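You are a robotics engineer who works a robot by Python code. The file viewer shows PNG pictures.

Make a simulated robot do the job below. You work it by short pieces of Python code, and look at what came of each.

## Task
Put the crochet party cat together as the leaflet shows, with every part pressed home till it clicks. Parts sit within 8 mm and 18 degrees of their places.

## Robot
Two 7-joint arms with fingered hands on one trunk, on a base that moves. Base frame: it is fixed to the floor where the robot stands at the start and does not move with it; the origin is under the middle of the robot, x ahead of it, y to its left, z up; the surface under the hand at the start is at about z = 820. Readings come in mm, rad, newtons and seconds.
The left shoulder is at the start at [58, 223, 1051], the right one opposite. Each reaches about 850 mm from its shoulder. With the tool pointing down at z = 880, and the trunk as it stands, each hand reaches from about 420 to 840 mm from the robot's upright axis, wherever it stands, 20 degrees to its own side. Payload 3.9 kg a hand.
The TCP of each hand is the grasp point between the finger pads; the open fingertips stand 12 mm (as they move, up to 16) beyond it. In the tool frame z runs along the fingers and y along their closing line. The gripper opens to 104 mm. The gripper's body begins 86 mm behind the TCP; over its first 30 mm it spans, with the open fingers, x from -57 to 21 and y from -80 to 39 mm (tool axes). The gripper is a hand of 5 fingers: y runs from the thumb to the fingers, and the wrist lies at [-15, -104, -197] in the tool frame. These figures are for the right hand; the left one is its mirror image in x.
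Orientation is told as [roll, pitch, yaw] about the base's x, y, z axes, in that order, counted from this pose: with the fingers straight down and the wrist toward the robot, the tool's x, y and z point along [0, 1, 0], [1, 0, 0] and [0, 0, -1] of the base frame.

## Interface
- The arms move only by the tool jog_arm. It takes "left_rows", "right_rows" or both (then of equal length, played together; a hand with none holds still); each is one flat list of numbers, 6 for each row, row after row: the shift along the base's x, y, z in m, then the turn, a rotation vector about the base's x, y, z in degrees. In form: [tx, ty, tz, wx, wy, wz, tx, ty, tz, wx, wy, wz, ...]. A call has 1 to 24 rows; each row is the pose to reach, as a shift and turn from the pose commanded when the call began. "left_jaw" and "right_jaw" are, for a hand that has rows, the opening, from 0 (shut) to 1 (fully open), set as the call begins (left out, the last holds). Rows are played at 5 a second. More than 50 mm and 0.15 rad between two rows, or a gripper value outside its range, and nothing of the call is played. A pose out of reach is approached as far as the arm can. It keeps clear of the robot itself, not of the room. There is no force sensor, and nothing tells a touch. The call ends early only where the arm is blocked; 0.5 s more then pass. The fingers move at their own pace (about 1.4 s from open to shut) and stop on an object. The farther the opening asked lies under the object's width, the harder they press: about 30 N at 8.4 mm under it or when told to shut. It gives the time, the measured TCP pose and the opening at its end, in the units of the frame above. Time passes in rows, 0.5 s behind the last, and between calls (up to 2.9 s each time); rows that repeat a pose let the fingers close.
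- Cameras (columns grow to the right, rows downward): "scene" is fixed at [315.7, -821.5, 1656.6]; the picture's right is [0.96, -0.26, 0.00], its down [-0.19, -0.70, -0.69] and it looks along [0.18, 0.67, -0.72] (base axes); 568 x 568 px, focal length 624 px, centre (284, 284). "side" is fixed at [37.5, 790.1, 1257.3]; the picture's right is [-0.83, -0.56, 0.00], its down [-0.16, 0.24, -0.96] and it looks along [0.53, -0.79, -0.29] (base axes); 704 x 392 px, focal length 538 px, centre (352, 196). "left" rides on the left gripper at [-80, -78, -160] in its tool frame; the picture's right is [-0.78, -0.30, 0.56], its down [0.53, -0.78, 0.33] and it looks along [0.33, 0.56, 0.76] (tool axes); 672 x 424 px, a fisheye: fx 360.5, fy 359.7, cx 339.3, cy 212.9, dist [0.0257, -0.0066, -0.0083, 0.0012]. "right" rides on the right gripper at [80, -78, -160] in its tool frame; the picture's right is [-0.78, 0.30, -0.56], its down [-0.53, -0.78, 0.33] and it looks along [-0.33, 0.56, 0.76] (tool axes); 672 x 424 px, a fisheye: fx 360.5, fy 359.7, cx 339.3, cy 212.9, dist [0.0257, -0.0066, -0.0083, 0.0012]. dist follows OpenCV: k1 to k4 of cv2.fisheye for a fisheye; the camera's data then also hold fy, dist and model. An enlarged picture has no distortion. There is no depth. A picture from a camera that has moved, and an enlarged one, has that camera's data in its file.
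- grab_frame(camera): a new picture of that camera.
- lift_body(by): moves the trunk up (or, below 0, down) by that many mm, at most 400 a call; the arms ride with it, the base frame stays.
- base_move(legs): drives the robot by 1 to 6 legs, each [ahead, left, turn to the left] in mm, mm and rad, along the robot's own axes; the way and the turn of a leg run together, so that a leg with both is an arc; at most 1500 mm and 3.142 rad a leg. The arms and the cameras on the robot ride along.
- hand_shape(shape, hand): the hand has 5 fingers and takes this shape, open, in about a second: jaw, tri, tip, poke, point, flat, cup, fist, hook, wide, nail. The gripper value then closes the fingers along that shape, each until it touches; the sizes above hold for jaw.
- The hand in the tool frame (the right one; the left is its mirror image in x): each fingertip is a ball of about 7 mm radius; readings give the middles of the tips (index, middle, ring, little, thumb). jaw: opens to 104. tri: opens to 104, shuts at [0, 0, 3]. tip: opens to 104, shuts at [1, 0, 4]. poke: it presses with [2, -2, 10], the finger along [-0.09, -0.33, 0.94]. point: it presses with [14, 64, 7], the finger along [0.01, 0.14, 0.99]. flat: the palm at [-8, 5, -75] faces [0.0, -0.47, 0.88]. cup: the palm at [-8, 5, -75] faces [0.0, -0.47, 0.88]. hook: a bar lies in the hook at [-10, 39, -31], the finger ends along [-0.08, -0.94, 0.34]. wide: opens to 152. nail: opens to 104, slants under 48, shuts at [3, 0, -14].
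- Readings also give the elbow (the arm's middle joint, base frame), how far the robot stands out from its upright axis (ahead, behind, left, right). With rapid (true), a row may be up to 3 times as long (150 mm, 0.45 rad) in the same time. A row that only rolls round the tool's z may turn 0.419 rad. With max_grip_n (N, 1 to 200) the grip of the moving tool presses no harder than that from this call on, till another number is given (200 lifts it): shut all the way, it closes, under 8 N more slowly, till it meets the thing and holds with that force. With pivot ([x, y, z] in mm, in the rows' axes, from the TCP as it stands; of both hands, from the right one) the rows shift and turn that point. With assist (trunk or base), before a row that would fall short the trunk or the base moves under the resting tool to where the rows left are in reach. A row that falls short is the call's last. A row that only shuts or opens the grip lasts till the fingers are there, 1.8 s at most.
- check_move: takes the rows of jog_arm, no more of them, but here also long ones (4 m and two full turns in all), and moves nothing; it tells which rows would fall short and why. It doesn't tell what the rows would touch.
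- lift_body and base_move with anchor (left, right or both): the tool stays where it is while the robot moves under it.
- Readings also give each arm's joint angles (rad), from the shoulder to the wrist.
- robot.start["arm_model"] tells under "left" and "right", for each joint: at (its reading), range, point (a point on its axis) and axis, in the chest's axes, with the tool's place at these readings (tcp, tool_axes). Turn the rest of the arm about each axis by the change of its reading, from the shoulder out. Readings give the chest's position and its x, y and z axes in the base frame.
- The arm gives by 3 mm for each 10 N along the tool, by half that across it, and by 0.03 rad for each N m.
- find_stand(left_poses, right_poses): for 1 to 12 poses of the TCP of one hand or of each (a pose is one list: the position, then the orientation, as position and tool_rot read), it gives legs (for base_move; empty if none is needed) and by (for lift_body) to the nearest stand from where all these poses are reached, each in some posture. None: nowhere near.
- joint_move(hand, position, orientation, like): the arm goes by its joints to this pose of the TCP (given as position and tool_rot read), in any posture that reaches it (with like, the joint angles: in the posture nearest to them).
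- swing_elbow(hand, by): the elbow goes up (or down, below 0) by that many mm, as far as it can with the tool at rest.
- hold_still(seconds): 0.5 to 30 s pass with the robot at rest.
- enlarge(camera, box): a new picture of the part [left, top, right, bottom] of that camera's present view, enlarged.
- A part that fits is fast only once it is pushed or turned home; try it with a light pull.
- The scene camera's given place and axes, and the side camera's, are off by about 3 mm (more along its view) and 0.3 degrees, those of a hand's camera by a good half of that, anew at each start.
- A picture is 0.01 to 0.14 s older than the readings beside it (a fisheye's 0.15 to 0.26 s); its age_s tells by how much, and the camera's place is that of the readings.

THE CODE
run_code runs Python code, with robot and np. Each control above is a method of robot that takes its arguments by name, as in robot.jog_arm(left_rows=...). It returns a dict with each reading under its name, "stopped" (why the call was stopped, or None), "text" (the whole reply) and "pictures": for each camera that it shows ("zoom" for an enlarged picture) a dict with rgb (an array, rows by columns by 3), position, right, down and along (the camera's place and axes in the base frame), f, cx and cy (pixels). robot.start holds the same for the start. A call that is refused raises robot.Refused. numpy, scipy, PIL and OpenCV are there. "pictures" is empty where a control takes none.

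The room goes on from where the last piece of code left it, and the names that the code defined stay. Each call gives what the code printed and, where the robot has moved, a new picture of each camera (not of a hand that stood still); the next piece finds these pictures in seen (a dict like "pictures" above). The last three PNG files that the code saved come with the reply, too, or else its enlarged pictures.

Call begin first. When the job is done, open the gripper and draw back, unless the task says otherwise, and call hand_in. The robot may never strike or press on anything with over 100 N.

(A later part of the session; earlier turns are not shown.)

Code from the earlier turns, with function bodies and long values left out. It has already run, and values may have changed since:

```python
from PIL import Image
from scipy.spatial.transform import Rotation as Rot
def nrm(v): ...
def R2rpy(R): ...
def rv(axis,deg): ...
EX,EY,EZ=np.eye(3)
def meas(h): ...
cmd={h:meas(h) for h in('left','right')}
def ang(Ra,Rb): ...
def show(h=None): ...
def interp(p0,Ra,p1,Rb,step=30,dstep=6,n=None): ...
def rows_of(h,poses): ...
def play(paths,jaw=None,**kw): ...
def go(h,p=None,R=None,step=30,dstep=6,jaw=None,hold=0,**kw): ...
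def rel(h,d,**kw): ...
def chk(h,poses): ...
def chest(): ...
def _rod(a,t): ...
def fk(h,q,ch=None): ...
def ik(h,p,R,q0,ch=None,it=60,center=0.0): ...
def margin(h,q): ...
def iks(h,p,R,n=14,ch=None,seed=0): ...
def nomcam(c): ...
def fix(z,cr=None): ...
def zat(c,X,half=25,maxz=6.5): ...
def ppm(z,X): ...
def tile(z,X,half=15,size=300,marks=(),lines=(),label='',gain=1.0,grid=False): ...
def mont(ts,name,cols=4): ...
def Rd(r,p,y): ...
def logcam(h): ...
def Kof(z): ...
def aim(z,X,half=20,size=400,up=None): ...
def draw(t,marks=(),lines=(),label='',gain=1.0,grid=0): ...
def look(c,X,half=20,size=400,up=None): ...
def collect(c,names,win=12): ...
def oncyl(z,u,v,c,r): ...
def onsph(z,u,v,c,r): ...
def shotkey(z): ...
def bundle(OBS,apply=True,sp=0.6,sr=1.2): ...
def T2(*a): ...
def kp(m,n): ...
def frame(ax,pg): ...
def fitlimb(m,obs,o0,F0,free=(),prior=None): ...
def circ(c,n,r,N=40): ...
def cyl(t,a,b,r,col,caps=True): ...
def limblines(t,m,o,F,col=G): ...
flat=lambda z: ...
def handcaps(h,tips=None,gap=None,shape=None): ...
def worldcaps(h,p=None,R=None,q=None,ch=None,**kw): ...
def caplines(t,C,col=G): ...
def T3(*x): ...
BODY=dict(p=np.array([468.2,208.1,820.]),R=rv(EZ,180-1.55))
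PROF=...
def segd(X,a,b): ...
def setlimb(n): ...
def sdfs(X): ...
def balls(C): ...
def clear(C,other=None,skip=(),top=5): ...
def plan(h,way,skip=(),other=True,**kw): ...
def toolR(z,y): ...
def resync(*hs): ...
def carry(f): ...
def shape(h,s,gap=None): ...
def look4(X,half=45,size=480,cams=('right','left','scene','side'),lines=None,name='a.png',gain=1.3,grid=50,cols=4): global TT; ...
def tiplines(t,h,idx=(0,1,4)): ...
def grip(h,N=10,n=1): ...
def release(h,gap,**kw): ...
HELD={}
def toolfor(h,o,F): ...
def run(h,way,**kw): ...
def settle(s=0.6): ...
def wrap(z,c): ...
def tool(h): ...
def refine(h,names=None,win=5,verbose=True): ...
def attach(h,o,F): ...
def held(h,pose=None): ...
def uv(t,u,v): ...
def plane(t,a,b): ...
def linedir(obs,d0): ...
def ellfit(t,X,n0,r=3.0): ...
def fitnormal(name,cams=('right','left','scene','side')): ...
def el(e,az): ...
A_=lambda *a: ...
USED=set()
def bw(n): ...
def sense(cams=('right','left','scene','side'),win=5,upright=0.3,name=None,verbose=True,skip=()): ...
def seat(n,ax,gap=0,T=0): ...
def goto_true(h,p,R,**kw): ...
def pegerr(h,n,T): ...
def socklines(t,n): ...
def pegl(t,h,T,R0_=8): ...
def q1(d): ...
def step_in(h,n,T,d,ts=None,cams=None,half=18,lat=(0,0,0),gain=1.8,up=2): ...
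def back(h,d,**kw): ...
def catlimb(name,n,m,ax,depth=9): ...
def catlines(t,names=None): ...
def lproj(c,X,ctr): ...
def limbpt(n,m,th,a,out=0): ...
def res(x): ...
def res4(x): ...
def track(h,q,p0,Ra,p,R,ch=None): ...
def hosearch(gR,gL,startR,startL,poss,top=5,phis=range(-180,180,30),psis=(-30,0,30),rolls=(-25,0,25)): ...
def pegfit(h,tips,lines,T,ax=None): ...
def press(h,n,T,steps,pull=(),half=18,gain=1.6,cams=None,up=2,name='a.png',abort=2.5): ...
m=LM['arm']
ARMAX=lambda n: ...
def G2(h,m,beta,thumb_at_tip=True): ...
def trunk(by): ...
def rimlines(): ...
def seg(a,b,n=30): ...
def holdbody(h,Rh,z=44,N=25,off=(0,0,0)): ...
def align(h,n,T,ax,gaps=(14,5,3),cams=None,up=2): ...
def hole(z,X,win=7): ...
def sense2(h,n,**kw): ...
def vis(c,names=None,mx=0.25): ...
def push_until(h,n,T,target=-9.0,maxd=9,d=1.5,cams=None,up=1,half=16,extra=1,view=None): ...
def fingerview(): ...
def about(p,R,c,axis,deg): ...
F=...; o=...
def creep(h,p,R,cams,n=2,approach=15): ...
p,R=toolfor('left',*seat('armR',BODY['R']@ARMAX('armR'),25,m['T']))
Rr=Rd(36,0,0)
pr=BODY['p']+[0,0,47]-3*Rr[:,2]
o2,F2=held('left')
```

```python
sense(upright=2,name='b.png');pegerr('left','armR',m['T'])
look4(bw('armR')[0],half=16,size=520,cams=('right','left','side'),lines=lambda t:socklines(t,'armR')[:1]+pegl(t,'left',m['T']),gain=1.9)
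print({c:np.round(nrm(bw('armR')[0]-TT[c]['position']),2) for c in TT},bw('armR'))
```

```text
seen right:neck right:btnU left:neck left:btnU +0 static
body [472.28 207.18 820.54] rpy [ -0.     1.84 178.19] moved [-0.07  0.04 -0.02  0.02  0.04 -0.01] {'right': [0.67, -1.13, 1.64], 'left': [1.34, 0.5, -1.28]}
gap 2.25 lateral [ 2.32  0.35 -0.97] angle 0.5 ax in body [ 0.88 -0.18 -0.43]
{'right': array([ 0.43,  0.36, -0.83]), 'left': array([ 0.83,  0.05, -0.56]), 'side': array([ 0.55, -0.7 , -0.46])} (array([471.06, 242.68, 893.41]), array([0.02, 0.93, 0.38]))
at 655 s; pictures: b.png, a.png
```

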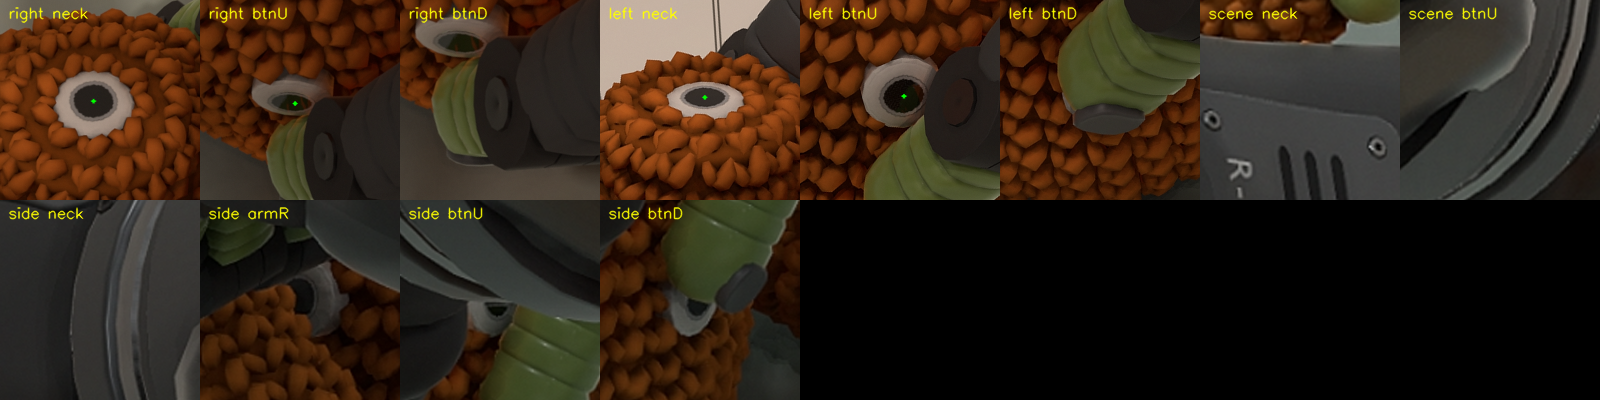

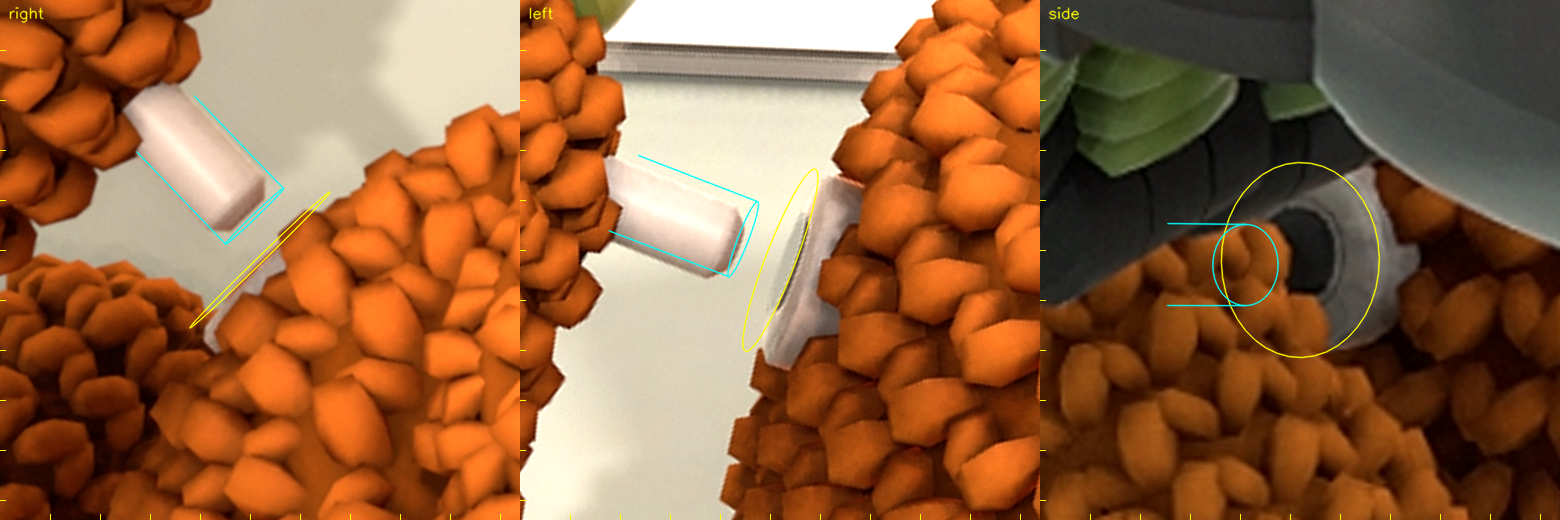

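```python
rel('left',[-1.5,-0.2,0.7]);settle();sense(upright=2,cams=('left','right'));pegerr('left','armR',m['T'])
look4(bw('armR')[0],half=16,size=520,cams=('right','left','side'),lines=lambda t:socklines(t,'armR')[:1]+pegl(t,'left',m['T']),gain=1.9)
```

```text
seen left:neck left:btnU right:neck right:btnU +0 static
body [472.18 207.23 820.56] rpy [ -0.01   1.72 177.66] moved [-0.1   0.05  0.02  0.01  0.12 -0.53] {'left': [0.54, 0.37, -0.78], 'right': [0.58, -1.23, 1.98]}
gap 2.29 lateral [-0.4  -0.06  0.18] angle 0.2 ax in body [ 0.88 -0.17 -0.44]
at 656 s; pictures: scene, side, z.png, a.png
```

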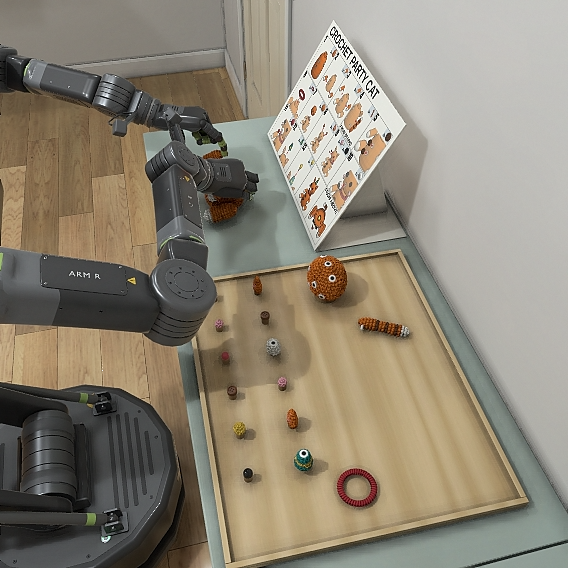

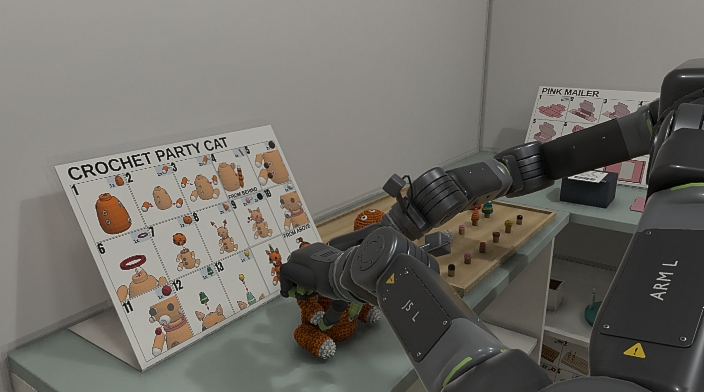

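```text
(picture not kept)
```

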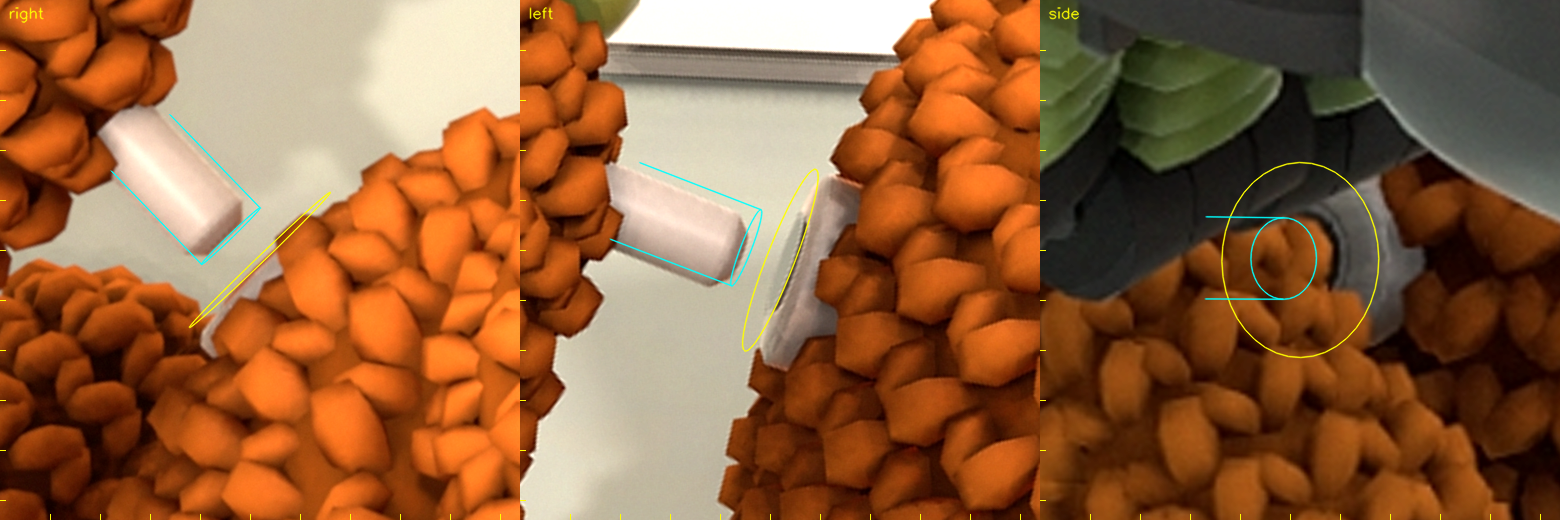

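```python
rel('left',[0.4,0,0])
press('left','armR',m['T'],[3,3,2.5,2,1.5,1.5],cams=('left','right'),abort=3)
```

```text
gap 1.94 lateral [-0.06 -0.36  0.89] angle 0.2 ax in body [ 0.88 -0.17 -0.43]
cmd -1.1  gap -0.95  lat 0.9  socket moved -0.22  ang 0.1
cmd -4.1  gap -2.60  lat 0.5  socket moved 0.52  ang 0.6
cmd -6.6  gap -6.04  lat 0.1  socket moved 0.13  ang 0.3
cmd -8.6  gap -3.04  lat 1.7  socket moved 4.75  ang 9.0
BLOCKED early
at 661 s; pictures: scene, left, side, z.png, a.png
```

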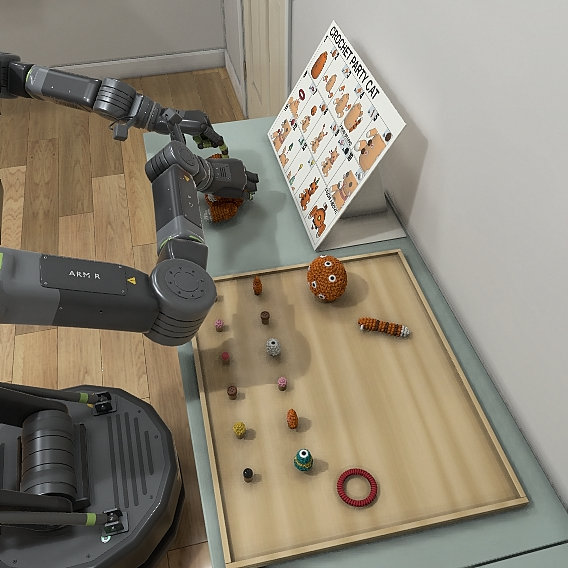

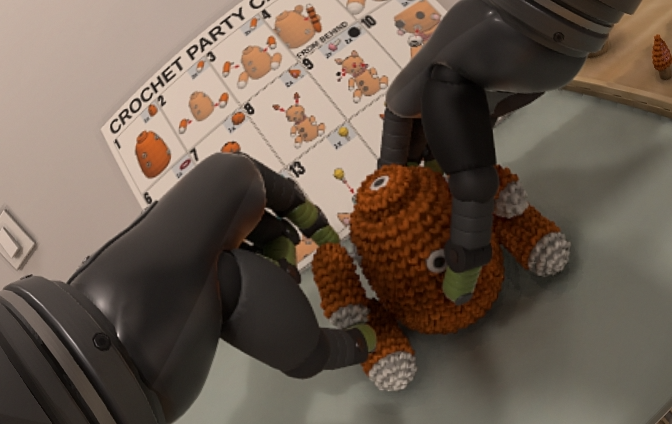

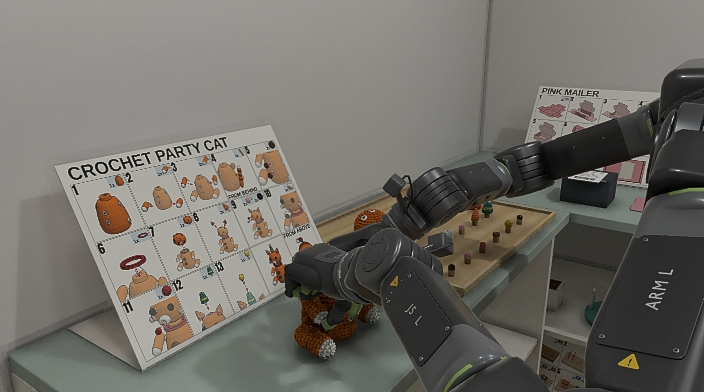

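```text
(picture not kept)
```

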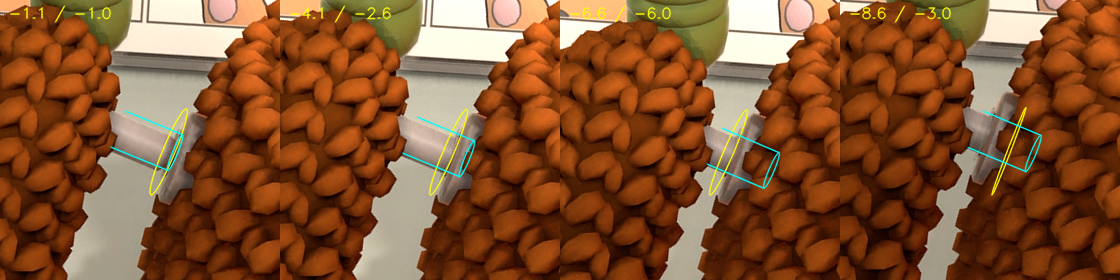

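```python
BODY.update(p=A_(472.2,207.2,820.5),R=Rot.from_euler('xyz',[0,1.7,177.7],degrees=True).as_matrix())
sense(upright=1,cams=('left','right'),name='b.png',skip=('armR','btnD'),win=4);pegerr('left','armR',m['T']);show()
look4(bw('armR')[0],half=16,size=520,cams=('right','left'),lines=lambda t:socklines(t,'armR')[:1]+pegl(t,'left',m['T']),gain=1.9)
```

```text
seen left:neck left:btnU right:neck right:btnU +0 static
body [471.39 207.25 820.28] rpy [ -0.    1.1 178. ] moved [-0.81  0.05 -0.22  0.03  0.6   0.3 ] {'left': [0.07, 1.18, 0.01], 'right': [-0.18, -1.05, 2.33]}
gap -7.00 lateral [-0.2  -0.11  0.27] angle 0.3 ax in body [ 0.88 -0.18 -0.45]
left p [456.6 256.2 894.6] err [-0.39 -0.24  0.82] rerr [-0.16 -0.27 -0.24] gap 44.3 q [ 0.11  1.16 -0.33  2.25  0.41 -0.65  0.84]
right p [468.  206.3 870.9] err [-1.32 -0.2   1.54] rerr [ 0.36  0.32 -0.13] gap 81.3 q [ 1.18  0.07 -1.47  1.6   0.43 -1.09  1.88]
at 661 s; pictures: b.png, a.png
```

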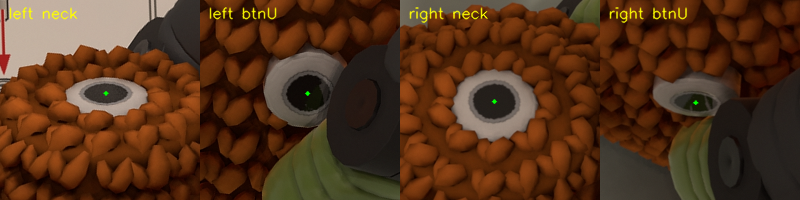

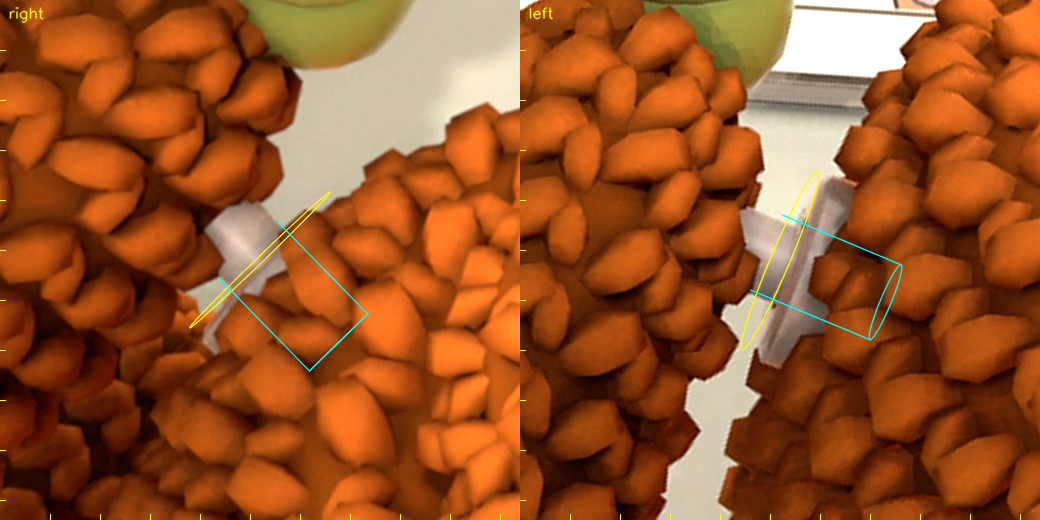

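```python
USED.add('btnD')
push_until('left','armR',m['T'],target=-10,maxd=7.5,cams=('left','right'))
```

```text
+1.5 gap -8.67 lat 0.3 socket moved 0.04 ang 0.2 give 0.9
+3.0 gap -9.49 lat 0.3 socket moved 0.08 ang 0.3 give 1.5
+4.5 gap -10.20 lat 0.3 socket moved 0.87 ang 0.9 give 1.5
+6.0 gap -10.50 lat 0.2 socket moved 0.94 ang 0.9 give 2.6
at 665 s; pictures: scene, left, side, z.png, a.png
```

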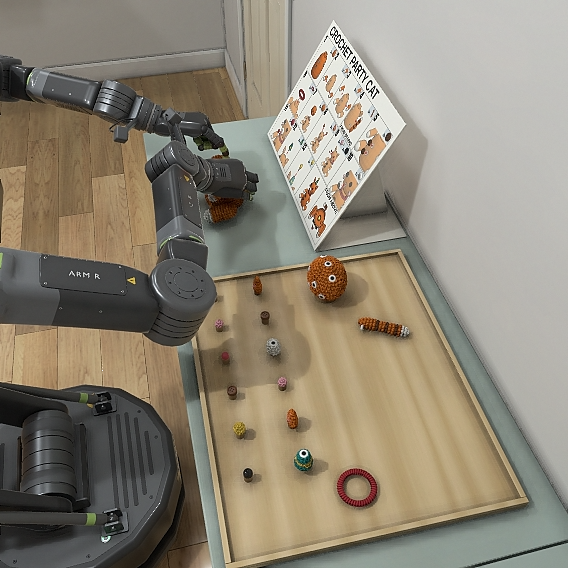

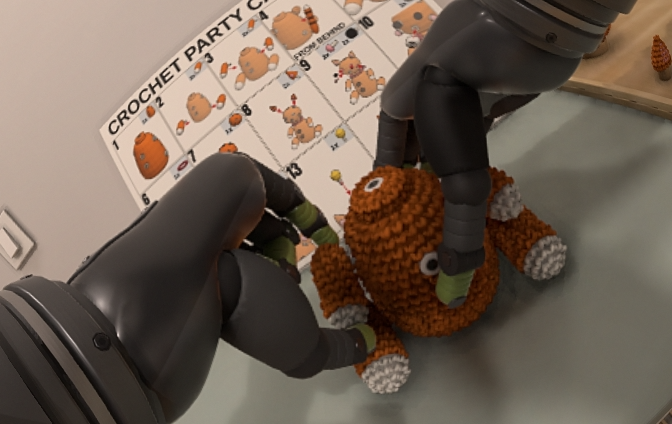

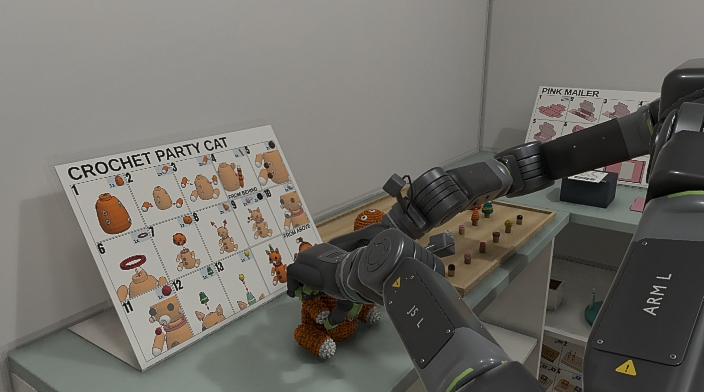

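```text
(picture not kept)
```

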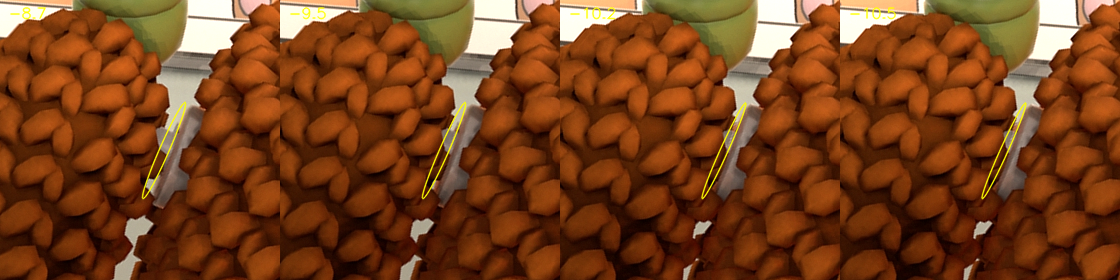

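```python
press('left','armR',m['T'],[1.5],pull=[2,2,2,1.5,1.5],cams=('left','right'),up=1)
```

```text
gap -10.50 lateral [ 0.16 -0.01  0.01] angle 0.9 ax in body [ 0.88 -0.17 -0.45]
cmd -12.0  gap -10.72  lat 0.5  socket moved 0.71  ang 1.6
cmd -10.0  gap -10.45  lat 0.4  socket moved 0.38  ang 1.2
cmd -8.0  gap -9.51  lat 1.0  socket moved 0.40  ang 1.1
cmd -6.0  gap -8.77  lat 0.3  socket moved -0.20  ang 0.9
cmd -4.5  gap -8.16  lat 0.6  socket moved -0.93  ang 0.9
cmd -3.0  gap -7.64  lat 0.5  socket moved -1.86  ang 0.9
at 672 s; pictures: scene, left, side, z.png, a.png
```

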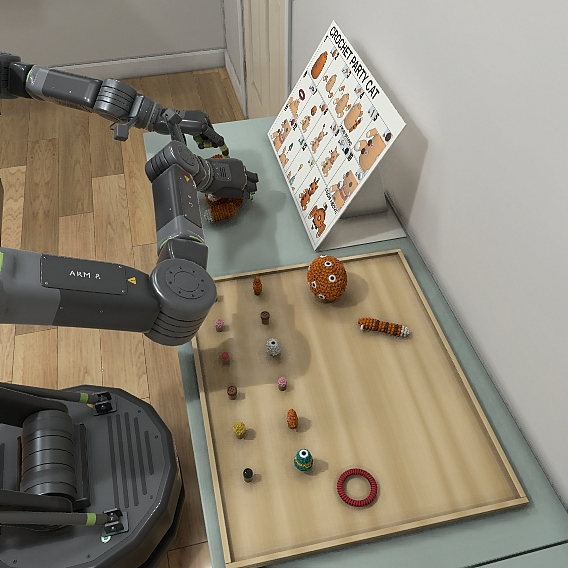

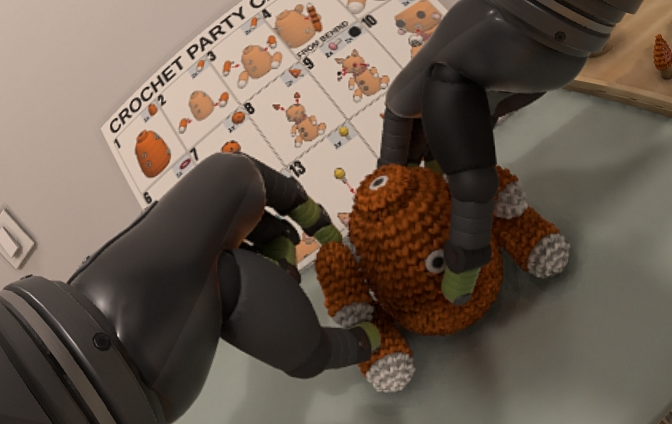

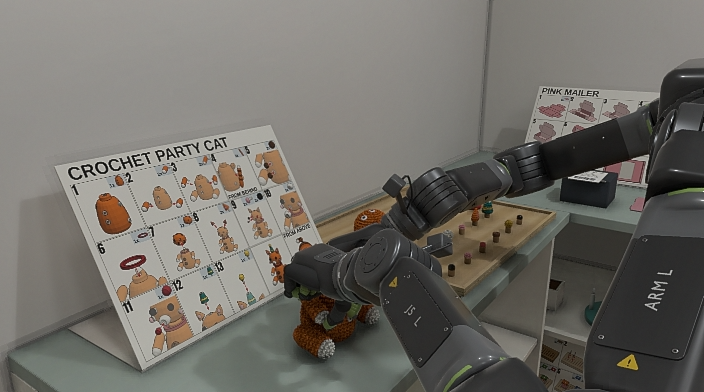

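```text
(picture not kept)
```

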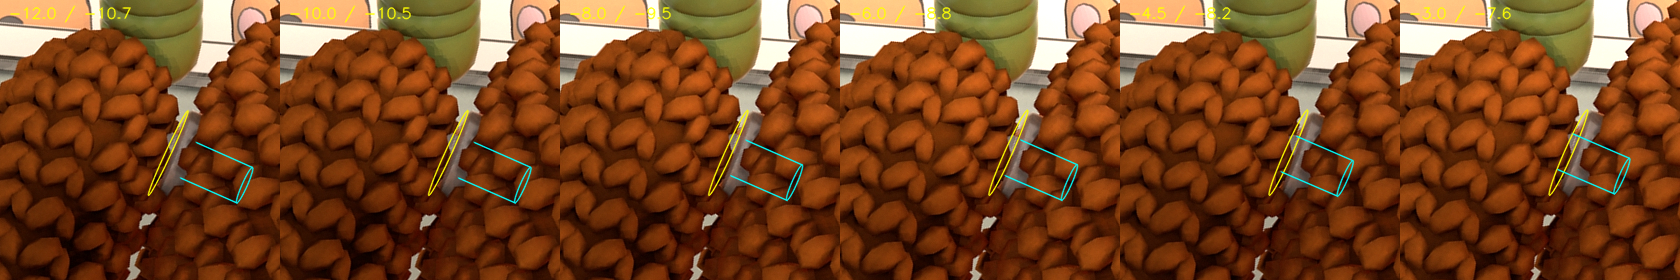

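```python
rel('left',-bw('armR')[1]*4,step=2);settle()
USED.discard('btnD');USED.add('armR');catlimb('armR','armR',m,ARMAX('armR'))
release('left',72);settle()
pl,Rl=cmd['left']
plan('left',[(pl+[0,25,20],Rl),(pl+[0,90,80],Rl)])
```

```text
left [456.97 279.13 912.83] ik True mg 0.26 [(9.4, 'cat_armR', 't4'), (21.0, 'cat_legR', 't4'), (22.7, 'body', 't0'), (47.9, 'OTHER', 't0')]
left [456.97 344.13 972.83] ik True mg 0.28 [(35.1, 'cat_armR', 't4'), (53.5, 'cat_legR', 't4'), (58.9, 'body', 't0'), (77.1, 'table', 't4')]
every row is in reach
at 675 s; pictures: scene, left, side
```

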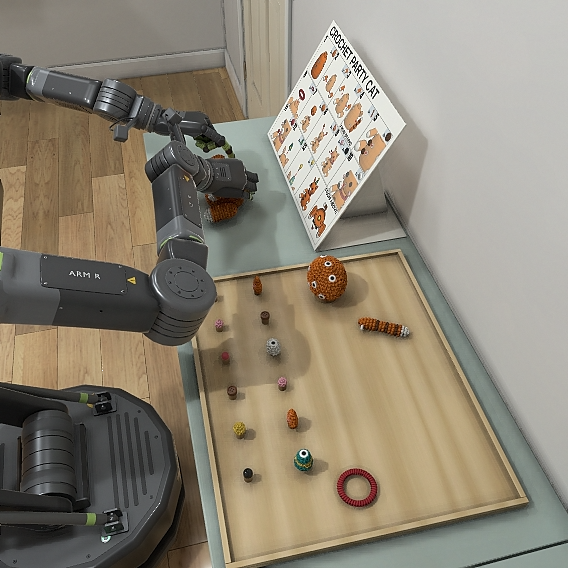

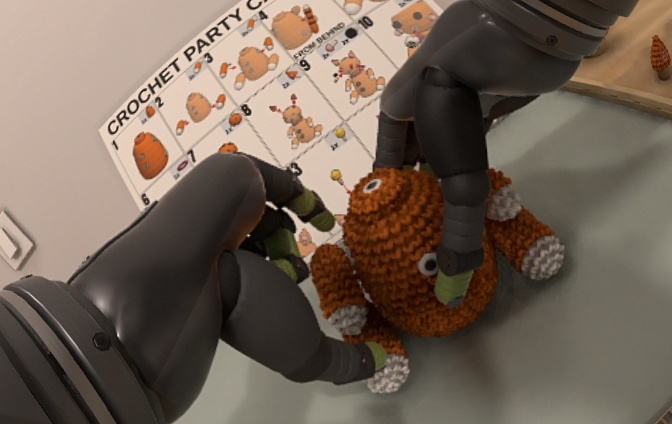

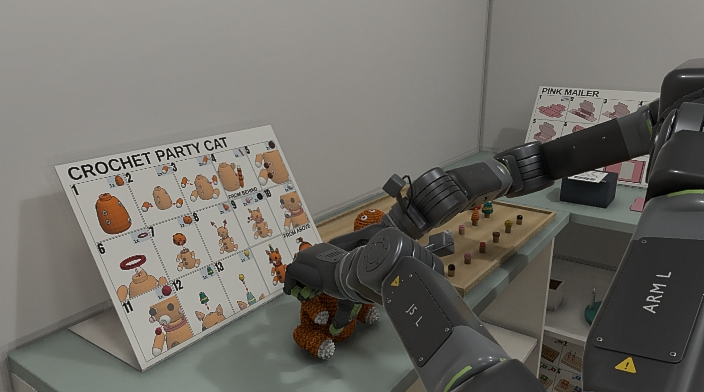

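```python
run('left',[(pl+[0,25,20],Rl),(pl+[0,90,80],Rl)],step=12)
release('right',104);settle();back('right',30,step=10);back('right',100,step=25);settle()
sense(name='b.png')
look4(BODY['p']+[-10,0,50],half=85,size=480,lines=lambda t:catlines(t))
display=Image.open('leaf_full.png');print(display.size)
```

```text
seen right:neck right:btnU left:neck left:btnU left:btnD side:neck side:btnU side:btnD +5 static
body [471.78 207.56 820.02] rpy [  0.03   0.05 177.25] moved [ 0.56 -0.65 -0.29 -0.01  0.4  -0.39] {'right': [0.3, -2.73, -0.15], 'left': [1.84, 0.95, -1.63]}
(2400, 1710)
at 698 s; pictures: scene, right, left, side, b.png, a.png
```

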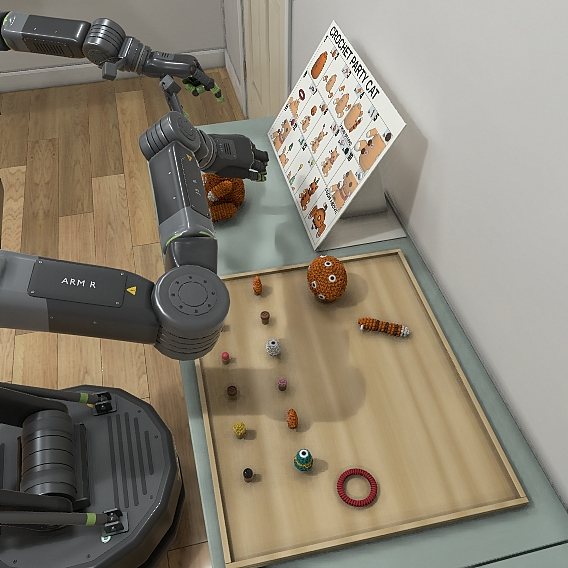

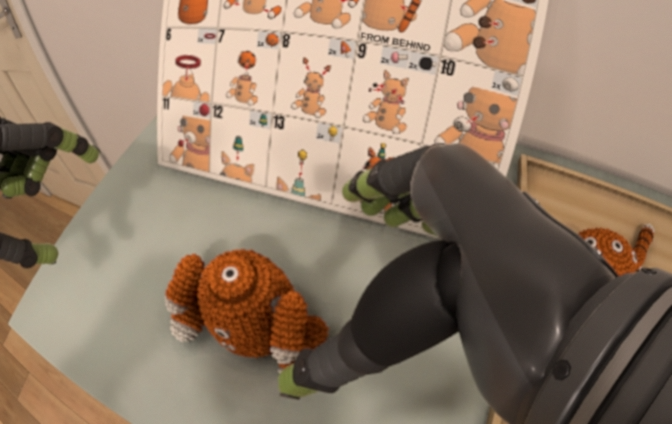

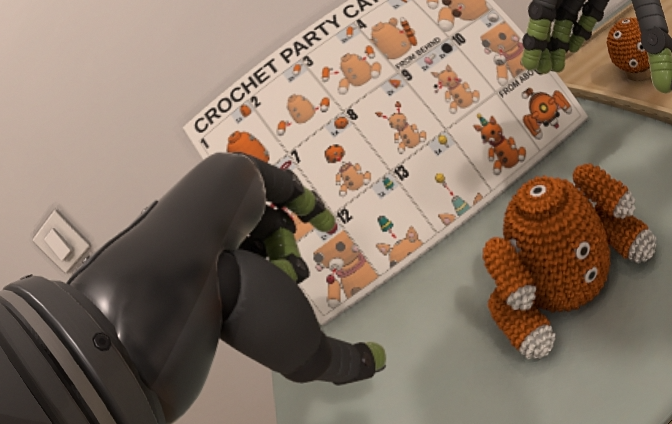

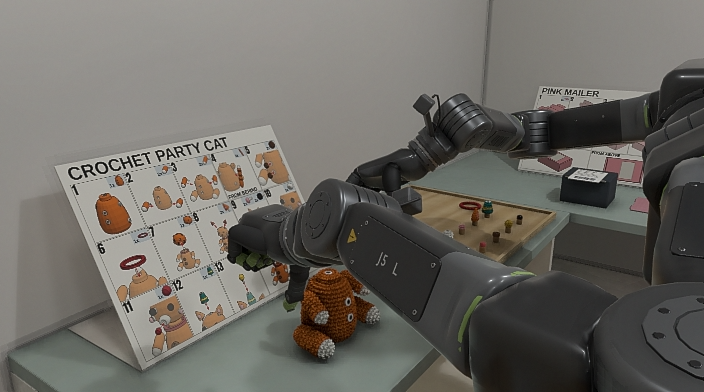

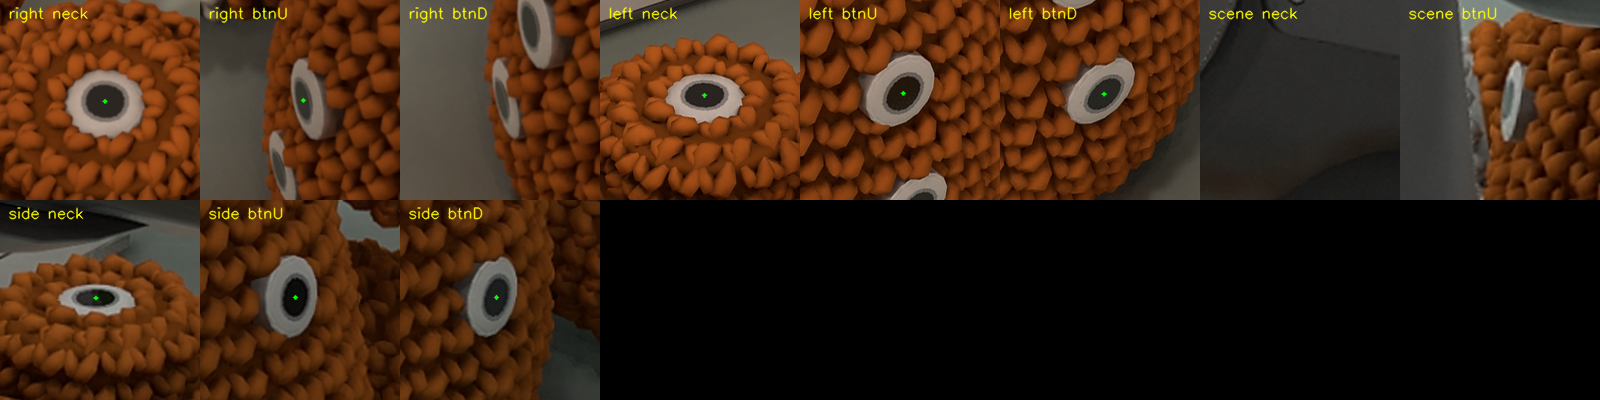

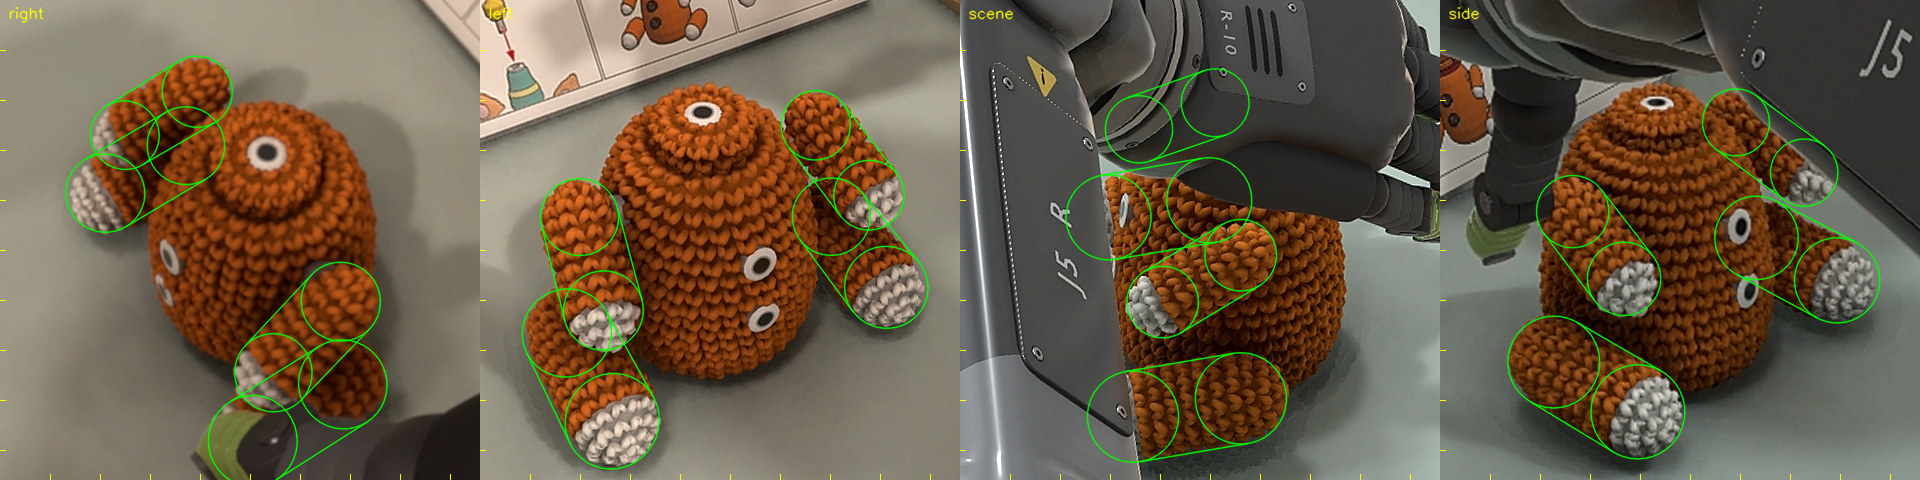

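View leaf_full.png

```text
The path leaf_full.png is not an absolute path, it should start with `/`. Maybe you meant /leaf_full.png?
```

```python
import os;print(os.getcwd())
Image.open('leaf_full.png').resize((1800,1282)).save('a.png')
```

```text
/workdir/runs/start0
at 698 s; pictures: a.png
```

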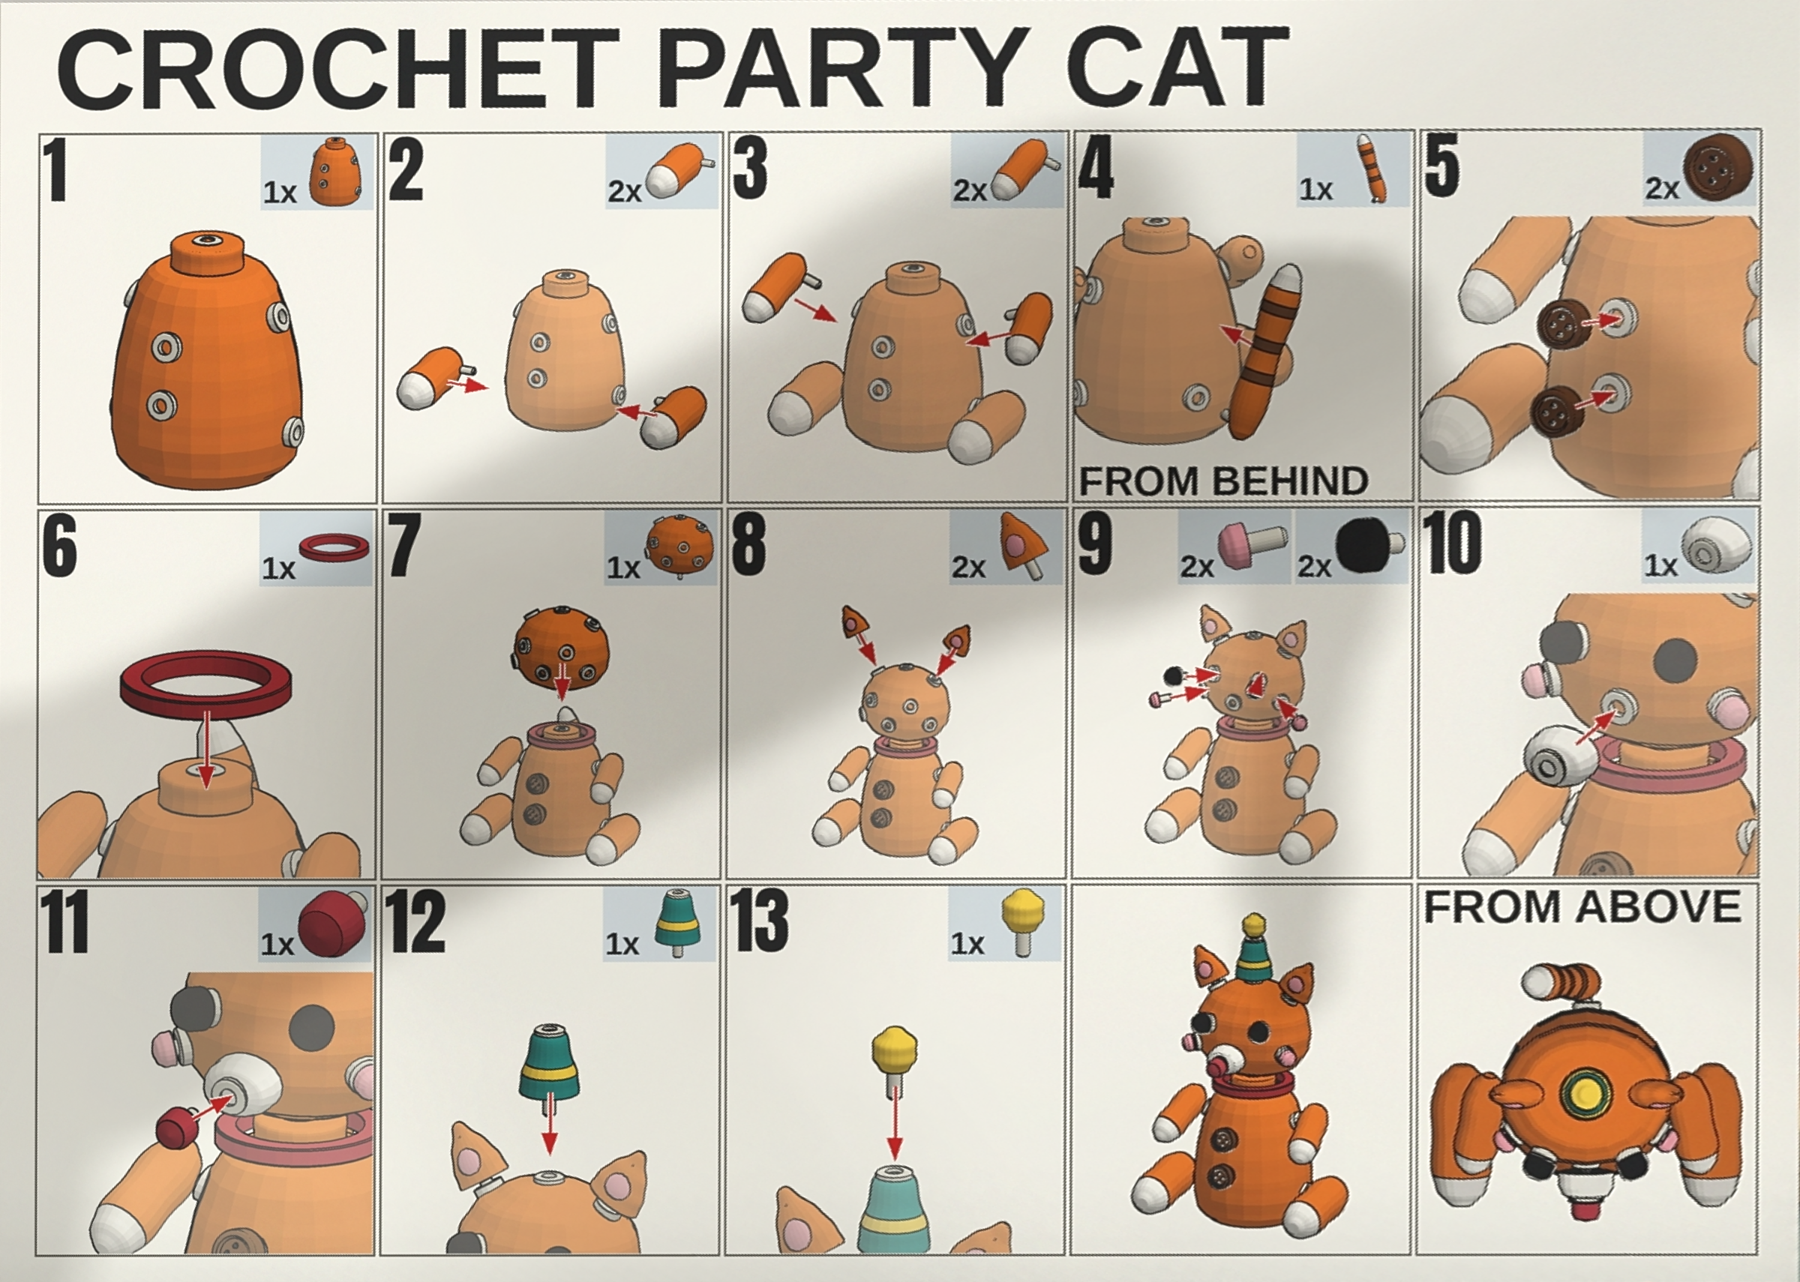

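```python
print(PROF)
show()
c0=BODY['p']+[0,0,99.5]
for h,y0 in (('right',-15),('right',-30),('left',-75),('left',-60)):
  for roll in (0,15):
    s=1 if h=='right' else -1
    R0=Rd(s*roll,0,y0);R1=rv(EZ,92.75)@R0
    print(h,y0,roll)
    plan(h,[(c0+[0,0,70],R0),(c0-3.5*R0[:,2],R0),(c0-3.5*R1[:,2],R1)],gap=50,shape='tri',skip=('body',),other=None)
```

```text
[[  0.   30. ]
 [  4.   36. ]
 [ 10.   40. ]
 [ 20.   42.5]
 [ 30.   42.5]
 [ 40.   41. ]
 [ 55.   38.5]
 [ 65.   36.5]
 [ 73.   34. ]
 [ 82.   29.5]
 [ 88.   23. ]
 [ 91.   15.5]
 [101.   15. ]]
left p [459.1 344.3 971.6] err [ 2.13  0.17 -1.23] rerr [-0.09 -0.17 -0.38] gap 72.6 q [-0.56  1.41  0.53  2.18  1.   -0.48  0.53]
right p [468.  127.6 973.4] err [-0.68 -2.33 -1.02] rerr [ 0.18 -0.08 -0.02] gap 96.9 q [ 1.34  0.29 -1.34  1.89  0.67 -1.23  1.81]
right -15 0
right [471.78 207.56 989.52] ik True mg 0.01 [(63.3, 'cat_armL', 't1'), (82.3, 'cat_armR', 't4'), (107.7, 'cat_legL', 't1'), (130.4, 'cat_legR', 't4')]
right [471.78 207.56 923.02] ik True mg 0.02 [(28.3, 'cat_armL', 't1'), (33.6, 'cat_armR', 't4'), (68.5, 'cat_legL', 't1'), (70.9, 'cat_legR', 't4')]
right [471.78 207.56 923.02] ik True mg 0.08 [(6.5, 'cat_armR', 't0'), (7.2, 'cat_armL', 't4'), (56.8, 'cat_legL', 't4'), (56.8, 'cat_legR', 't0')]
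every row is in reach
right -15 15
right [471.78 207.56 989.52] ik True mg 0.08 [(62.5, 'cat_armL', 't1'), (80.6, 'cat_armR', 't4'), (106.7, 'cat_legL', 't1'), (129.6, 'cat_legR', 't4')]
right [471.54 206.69 922.9 ] ik True mg 0.09 [(19.3, 'cat_armL', 't1'), (28.3, 'cat_armR', 't4'), (60.4, 'cat_legL', 't1'), (68.5, 'cat_legR', 't4')]
right [472.66 207.37 922.9 ] ik True mg 0.16 [(7.2, 'cat_armR', 't0'), (12.4, 'cat_armL', 't4'), (57.1, 'cat_legR', 't0'), (60.3, 'cat_legL', 't4')]
every row is in reach
right -30 0
right [471.78 207.56 989.52] ik False mg 0.00 [(61.2, 'cat_armL', 't1'), (75.0, 'cat_armR', 't4'), (105.8, 'cat_legL', 't1'), (125.2, 'cat_legR', 't4')]
right [471.14 206.92 922.9 ] ik False mg 0.00 [(5.7, 'cat_armL', 't1'), (15.7, 'cat_armR', 't4'), (53.3, 'cat_legL', 't1'), (61.9, 'cat_legR', 't4')]
right [472.45 206.95 922.9 ] ik False mg 0.00 [(9.4, 'cat_armL', 't1'), (17.6, 'cat_armR', 't0'), (55.0, 'cat_legL', 't1'), (62.4, 'cat_legR', 't0')]
right hand would fall short: row 1, 2, 3 (row 1: joint 2 at its end (1 is at the shoulder); short by 9.0 mm and 0.122 rad; another posture of the arm reaches the last pose; with assist the robot looks for a place from which the rows are in reach)
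right -30 15
right [471.78 207.56 989.52] ik False mg 0.00 [(54.6, 'cat_armL', 't1'), (80.1, 'cat_armR', 't4'), (102.6, 'cat_legL', 't1'), (130.7, 'cat_legR', 't4')]
right [470.48 206.59 922.62] ik False mg 0.00 [(-2.0, 'cat_armL', 't1'), (15.4, 'cat_armR', 't4'), (45.4, 'cat_legL', 't1'), (65.9, 'cat_legR', 't4')]
right [472.81 206.31 922.62] ik False mg 0.00 [(-3.4, 'cat_armL', 't1'), (16.4, 'cat_armR', 't4'), (45.2, 'cat_legL', 't1'), (66.3, 'cat_legR', 't4')]
right hand would fall short: row 1, 2, 3 (row 1: joint 2 at its end (1 is at the shoulder); short by 10.0 mm and 0.192 rad; another posture of the arm reaches the last pose; with assist the robot looks for a place from which the rows are in reach)
left -75 0
left [471.78 207.56 989.52] ik True mg 0.14 [(67.4, 'cat_armR', 't4'), (71.2, 'cat_armL', 't1'), (109.2, 'cat_legR', 't4'), (120.1, 'cat_legL', 't1')]
left [470.5  208.57 922.62] ik True mg 0.08 [(20.1, 'cat_armL', 't1'), (35.6, 'cat_armR', 't4'), (58.9, 'cat_legL', 't1'), (67.2, 'cat_legR', 't0')]
left [470.84 206.24 922.62] ik True mg 0.00 [(-2.9, 'cat_armL', 't0'), (15.3, 'cat_armR', 't4'), (45.8, 'cat_legL', 't0'), (65.8, 'cat_legR', 't4')]
every row is in reach
left -75 15
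left [471.78 207.56 989.52] ik False mg 0.00 [(56.4, 'cat_armR', 't0'), (76.3, 'leaflet', 'cam'), (80.6, 'cat_armL', 't4'), (104.8, 'cat_legR', 't0')]
left [473.16 209.26 922.25] ik False mg 0.00 [(2.7, 'cat_armR', 't0'), (21.3, 'cat_armL', 't4'), (41.5, 'leaflet', 'cam'), (48.5, 'cat_legR', 't0')]
left [470.02 208.86 922.25] ik False mg 0.00 [(6.8, 'cat_armR', 'f0'), (14.2, 'cat_armL', 't1'), (50.3, 'cat_legR', 't0'), (50.7, 'leaflet', 'cam')]
every row is in reach
left -60 0
left [471.78 207.56 989.52] ik False mg 0.00 [(60.8, 'cat_armR', 't0'), (79.2, 'cat_armL', 't4'), (109.7, 'cat_legR', 't0'), (114.1, 'leaflet', 'cam')]
left [473.94 207.21 922.25] ik False mg 0.00 [(5.1, 'cat_armR', 't1'), (15.4, 'cat_armL', 't4'), (51.1, 'cat_legR', 't0'), (64.2, 'cat_legL', 't4')]
left [472.03 209.73 922.25] ik False mg 0.00 [(-2.6, 'cat_armR', 't0'), (12.7, 'cat_armL', 't4'), (35.6, 'leaflet', 'cam'), (46.5, 'cat_legR', 't0')]
every row is in reach
left -60 15
left [471.78 207.56 989.52] ik False mg 0.00 [(61.6, 'cat_armR', 't0'), (68.7, 'cat_armL', 't0'), (110.5, 'cat_legR', 't0'), (116.5, 'cat_legL', 't0')]
left [473.18 205.88 922.25] ik False mg 0.00 [(27.6, 'cat_armR', 't1'), (30.2, 'cat_armL', 't0'), (60.9, 'cat_legL', 't0'), (63.0, 'cat_legR', 't1')]
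left [473.39 209.04 922.25] ik False mg 0.00 [(-6.9, 'cat_armR', 'f0'), (20.3, 'cat_armL', 't4'), (41.6, 'cat_legR', 'f0'), (64.0, 'cat_legL', 't0')]
every row is in reach
at 705 s; pictures: scene, side
```

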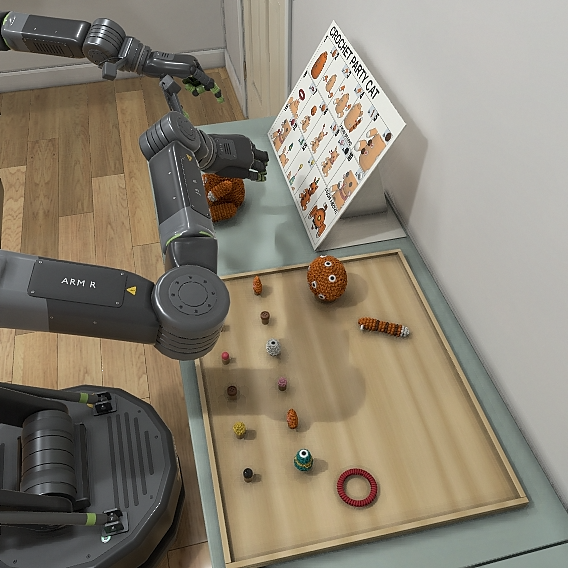

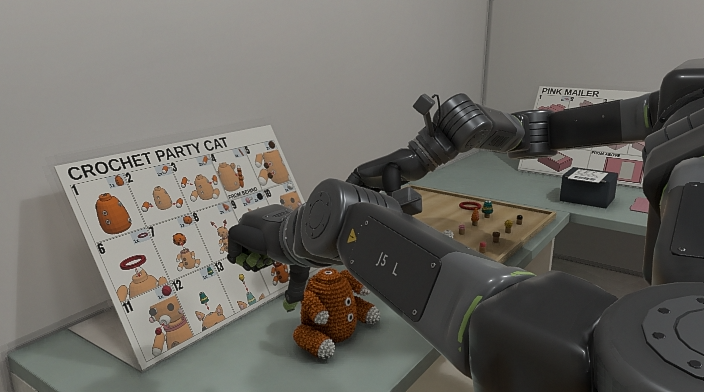

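```python
go('left',[480,400,1000],Rd(-30,0,-10),step=25)
rel('right',[0,0,40]);shape('right','tri',56);settle()
R0=Rd(10,0,5);R1=rv(EZ,92.75)@R0
way=[(c0+[0,0,70],R0),(c0-3.5*R0[:,2],R0)]
plan('right',way+[(c0-3.5*R1[:,2],R1)],skip=('cat_armR','cat_armL'))
run('right',way[:1],step=25);settle();sense();show()
```

```text
right [471.78 207.56 989.52] ik True mg 0.42 [(31.4, 'OTHER', 'cam'), (39.9, 'body', 't1'), (113.9, 'cat_legR', 't1'), (117.1, 'cat_legL', 't1')]
right [473.36 205.56 921.92] ik True mg 0.42 [(-8.4, 'body', 't1'), (21.5, 'OTHER', 'cam'), (58.6, 'cat_legL', 'f3'), (61.1, 'cat_legR', 't1')]
right [473.7  209.24 921.92] ik False mg 0.00 [(-10.0, 'OTHER', 'cam'), (-8.9, 'body', 't1'), (37.6, 'cat_legR', 'f1'), (63.0, 'cat_legL', 'f3')]
right hand would fall short: row 3 (row 3: joint 2 at its end (1 is at the shoulder); short by 3.0 mm and 0.855 rad; no clear posture reaches the last pose from here; it does with the base 200.0 mm ahead and 0.0 to the left; with assist the robot looks for a place from which the rows are in reach)
seen side:neck side:btnU side:btnD +0 static
body [471.69 207.69 820.03] rpy [ -0.03  -0.01 177.17] moved [-0.09  0.13  0.01  0.06  0.05 -0.07] {'right': [-27.0, 33.27, 18.72], 'left': [-4.12, 36.18, 19.76]}
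left p [481.1 400.  999.6] err [ 1.1  0.  -0.4] rerr [ 42.76  13.83 -13.37] gap 72.6 q [-0.76  2.16  0.68  1.47  2.05 -1.17 -0.09]
right p [470.2 207.3 988.1] err [-1.58 -0.26 -1.42] rerr [37.85 27.89  3.58] gap 55.9 q [ 1.39  0.01 -1.19  1.33  1.28 -1.21  1.37]
at 716 s; pictures: scene, right, left, side, z.png
```

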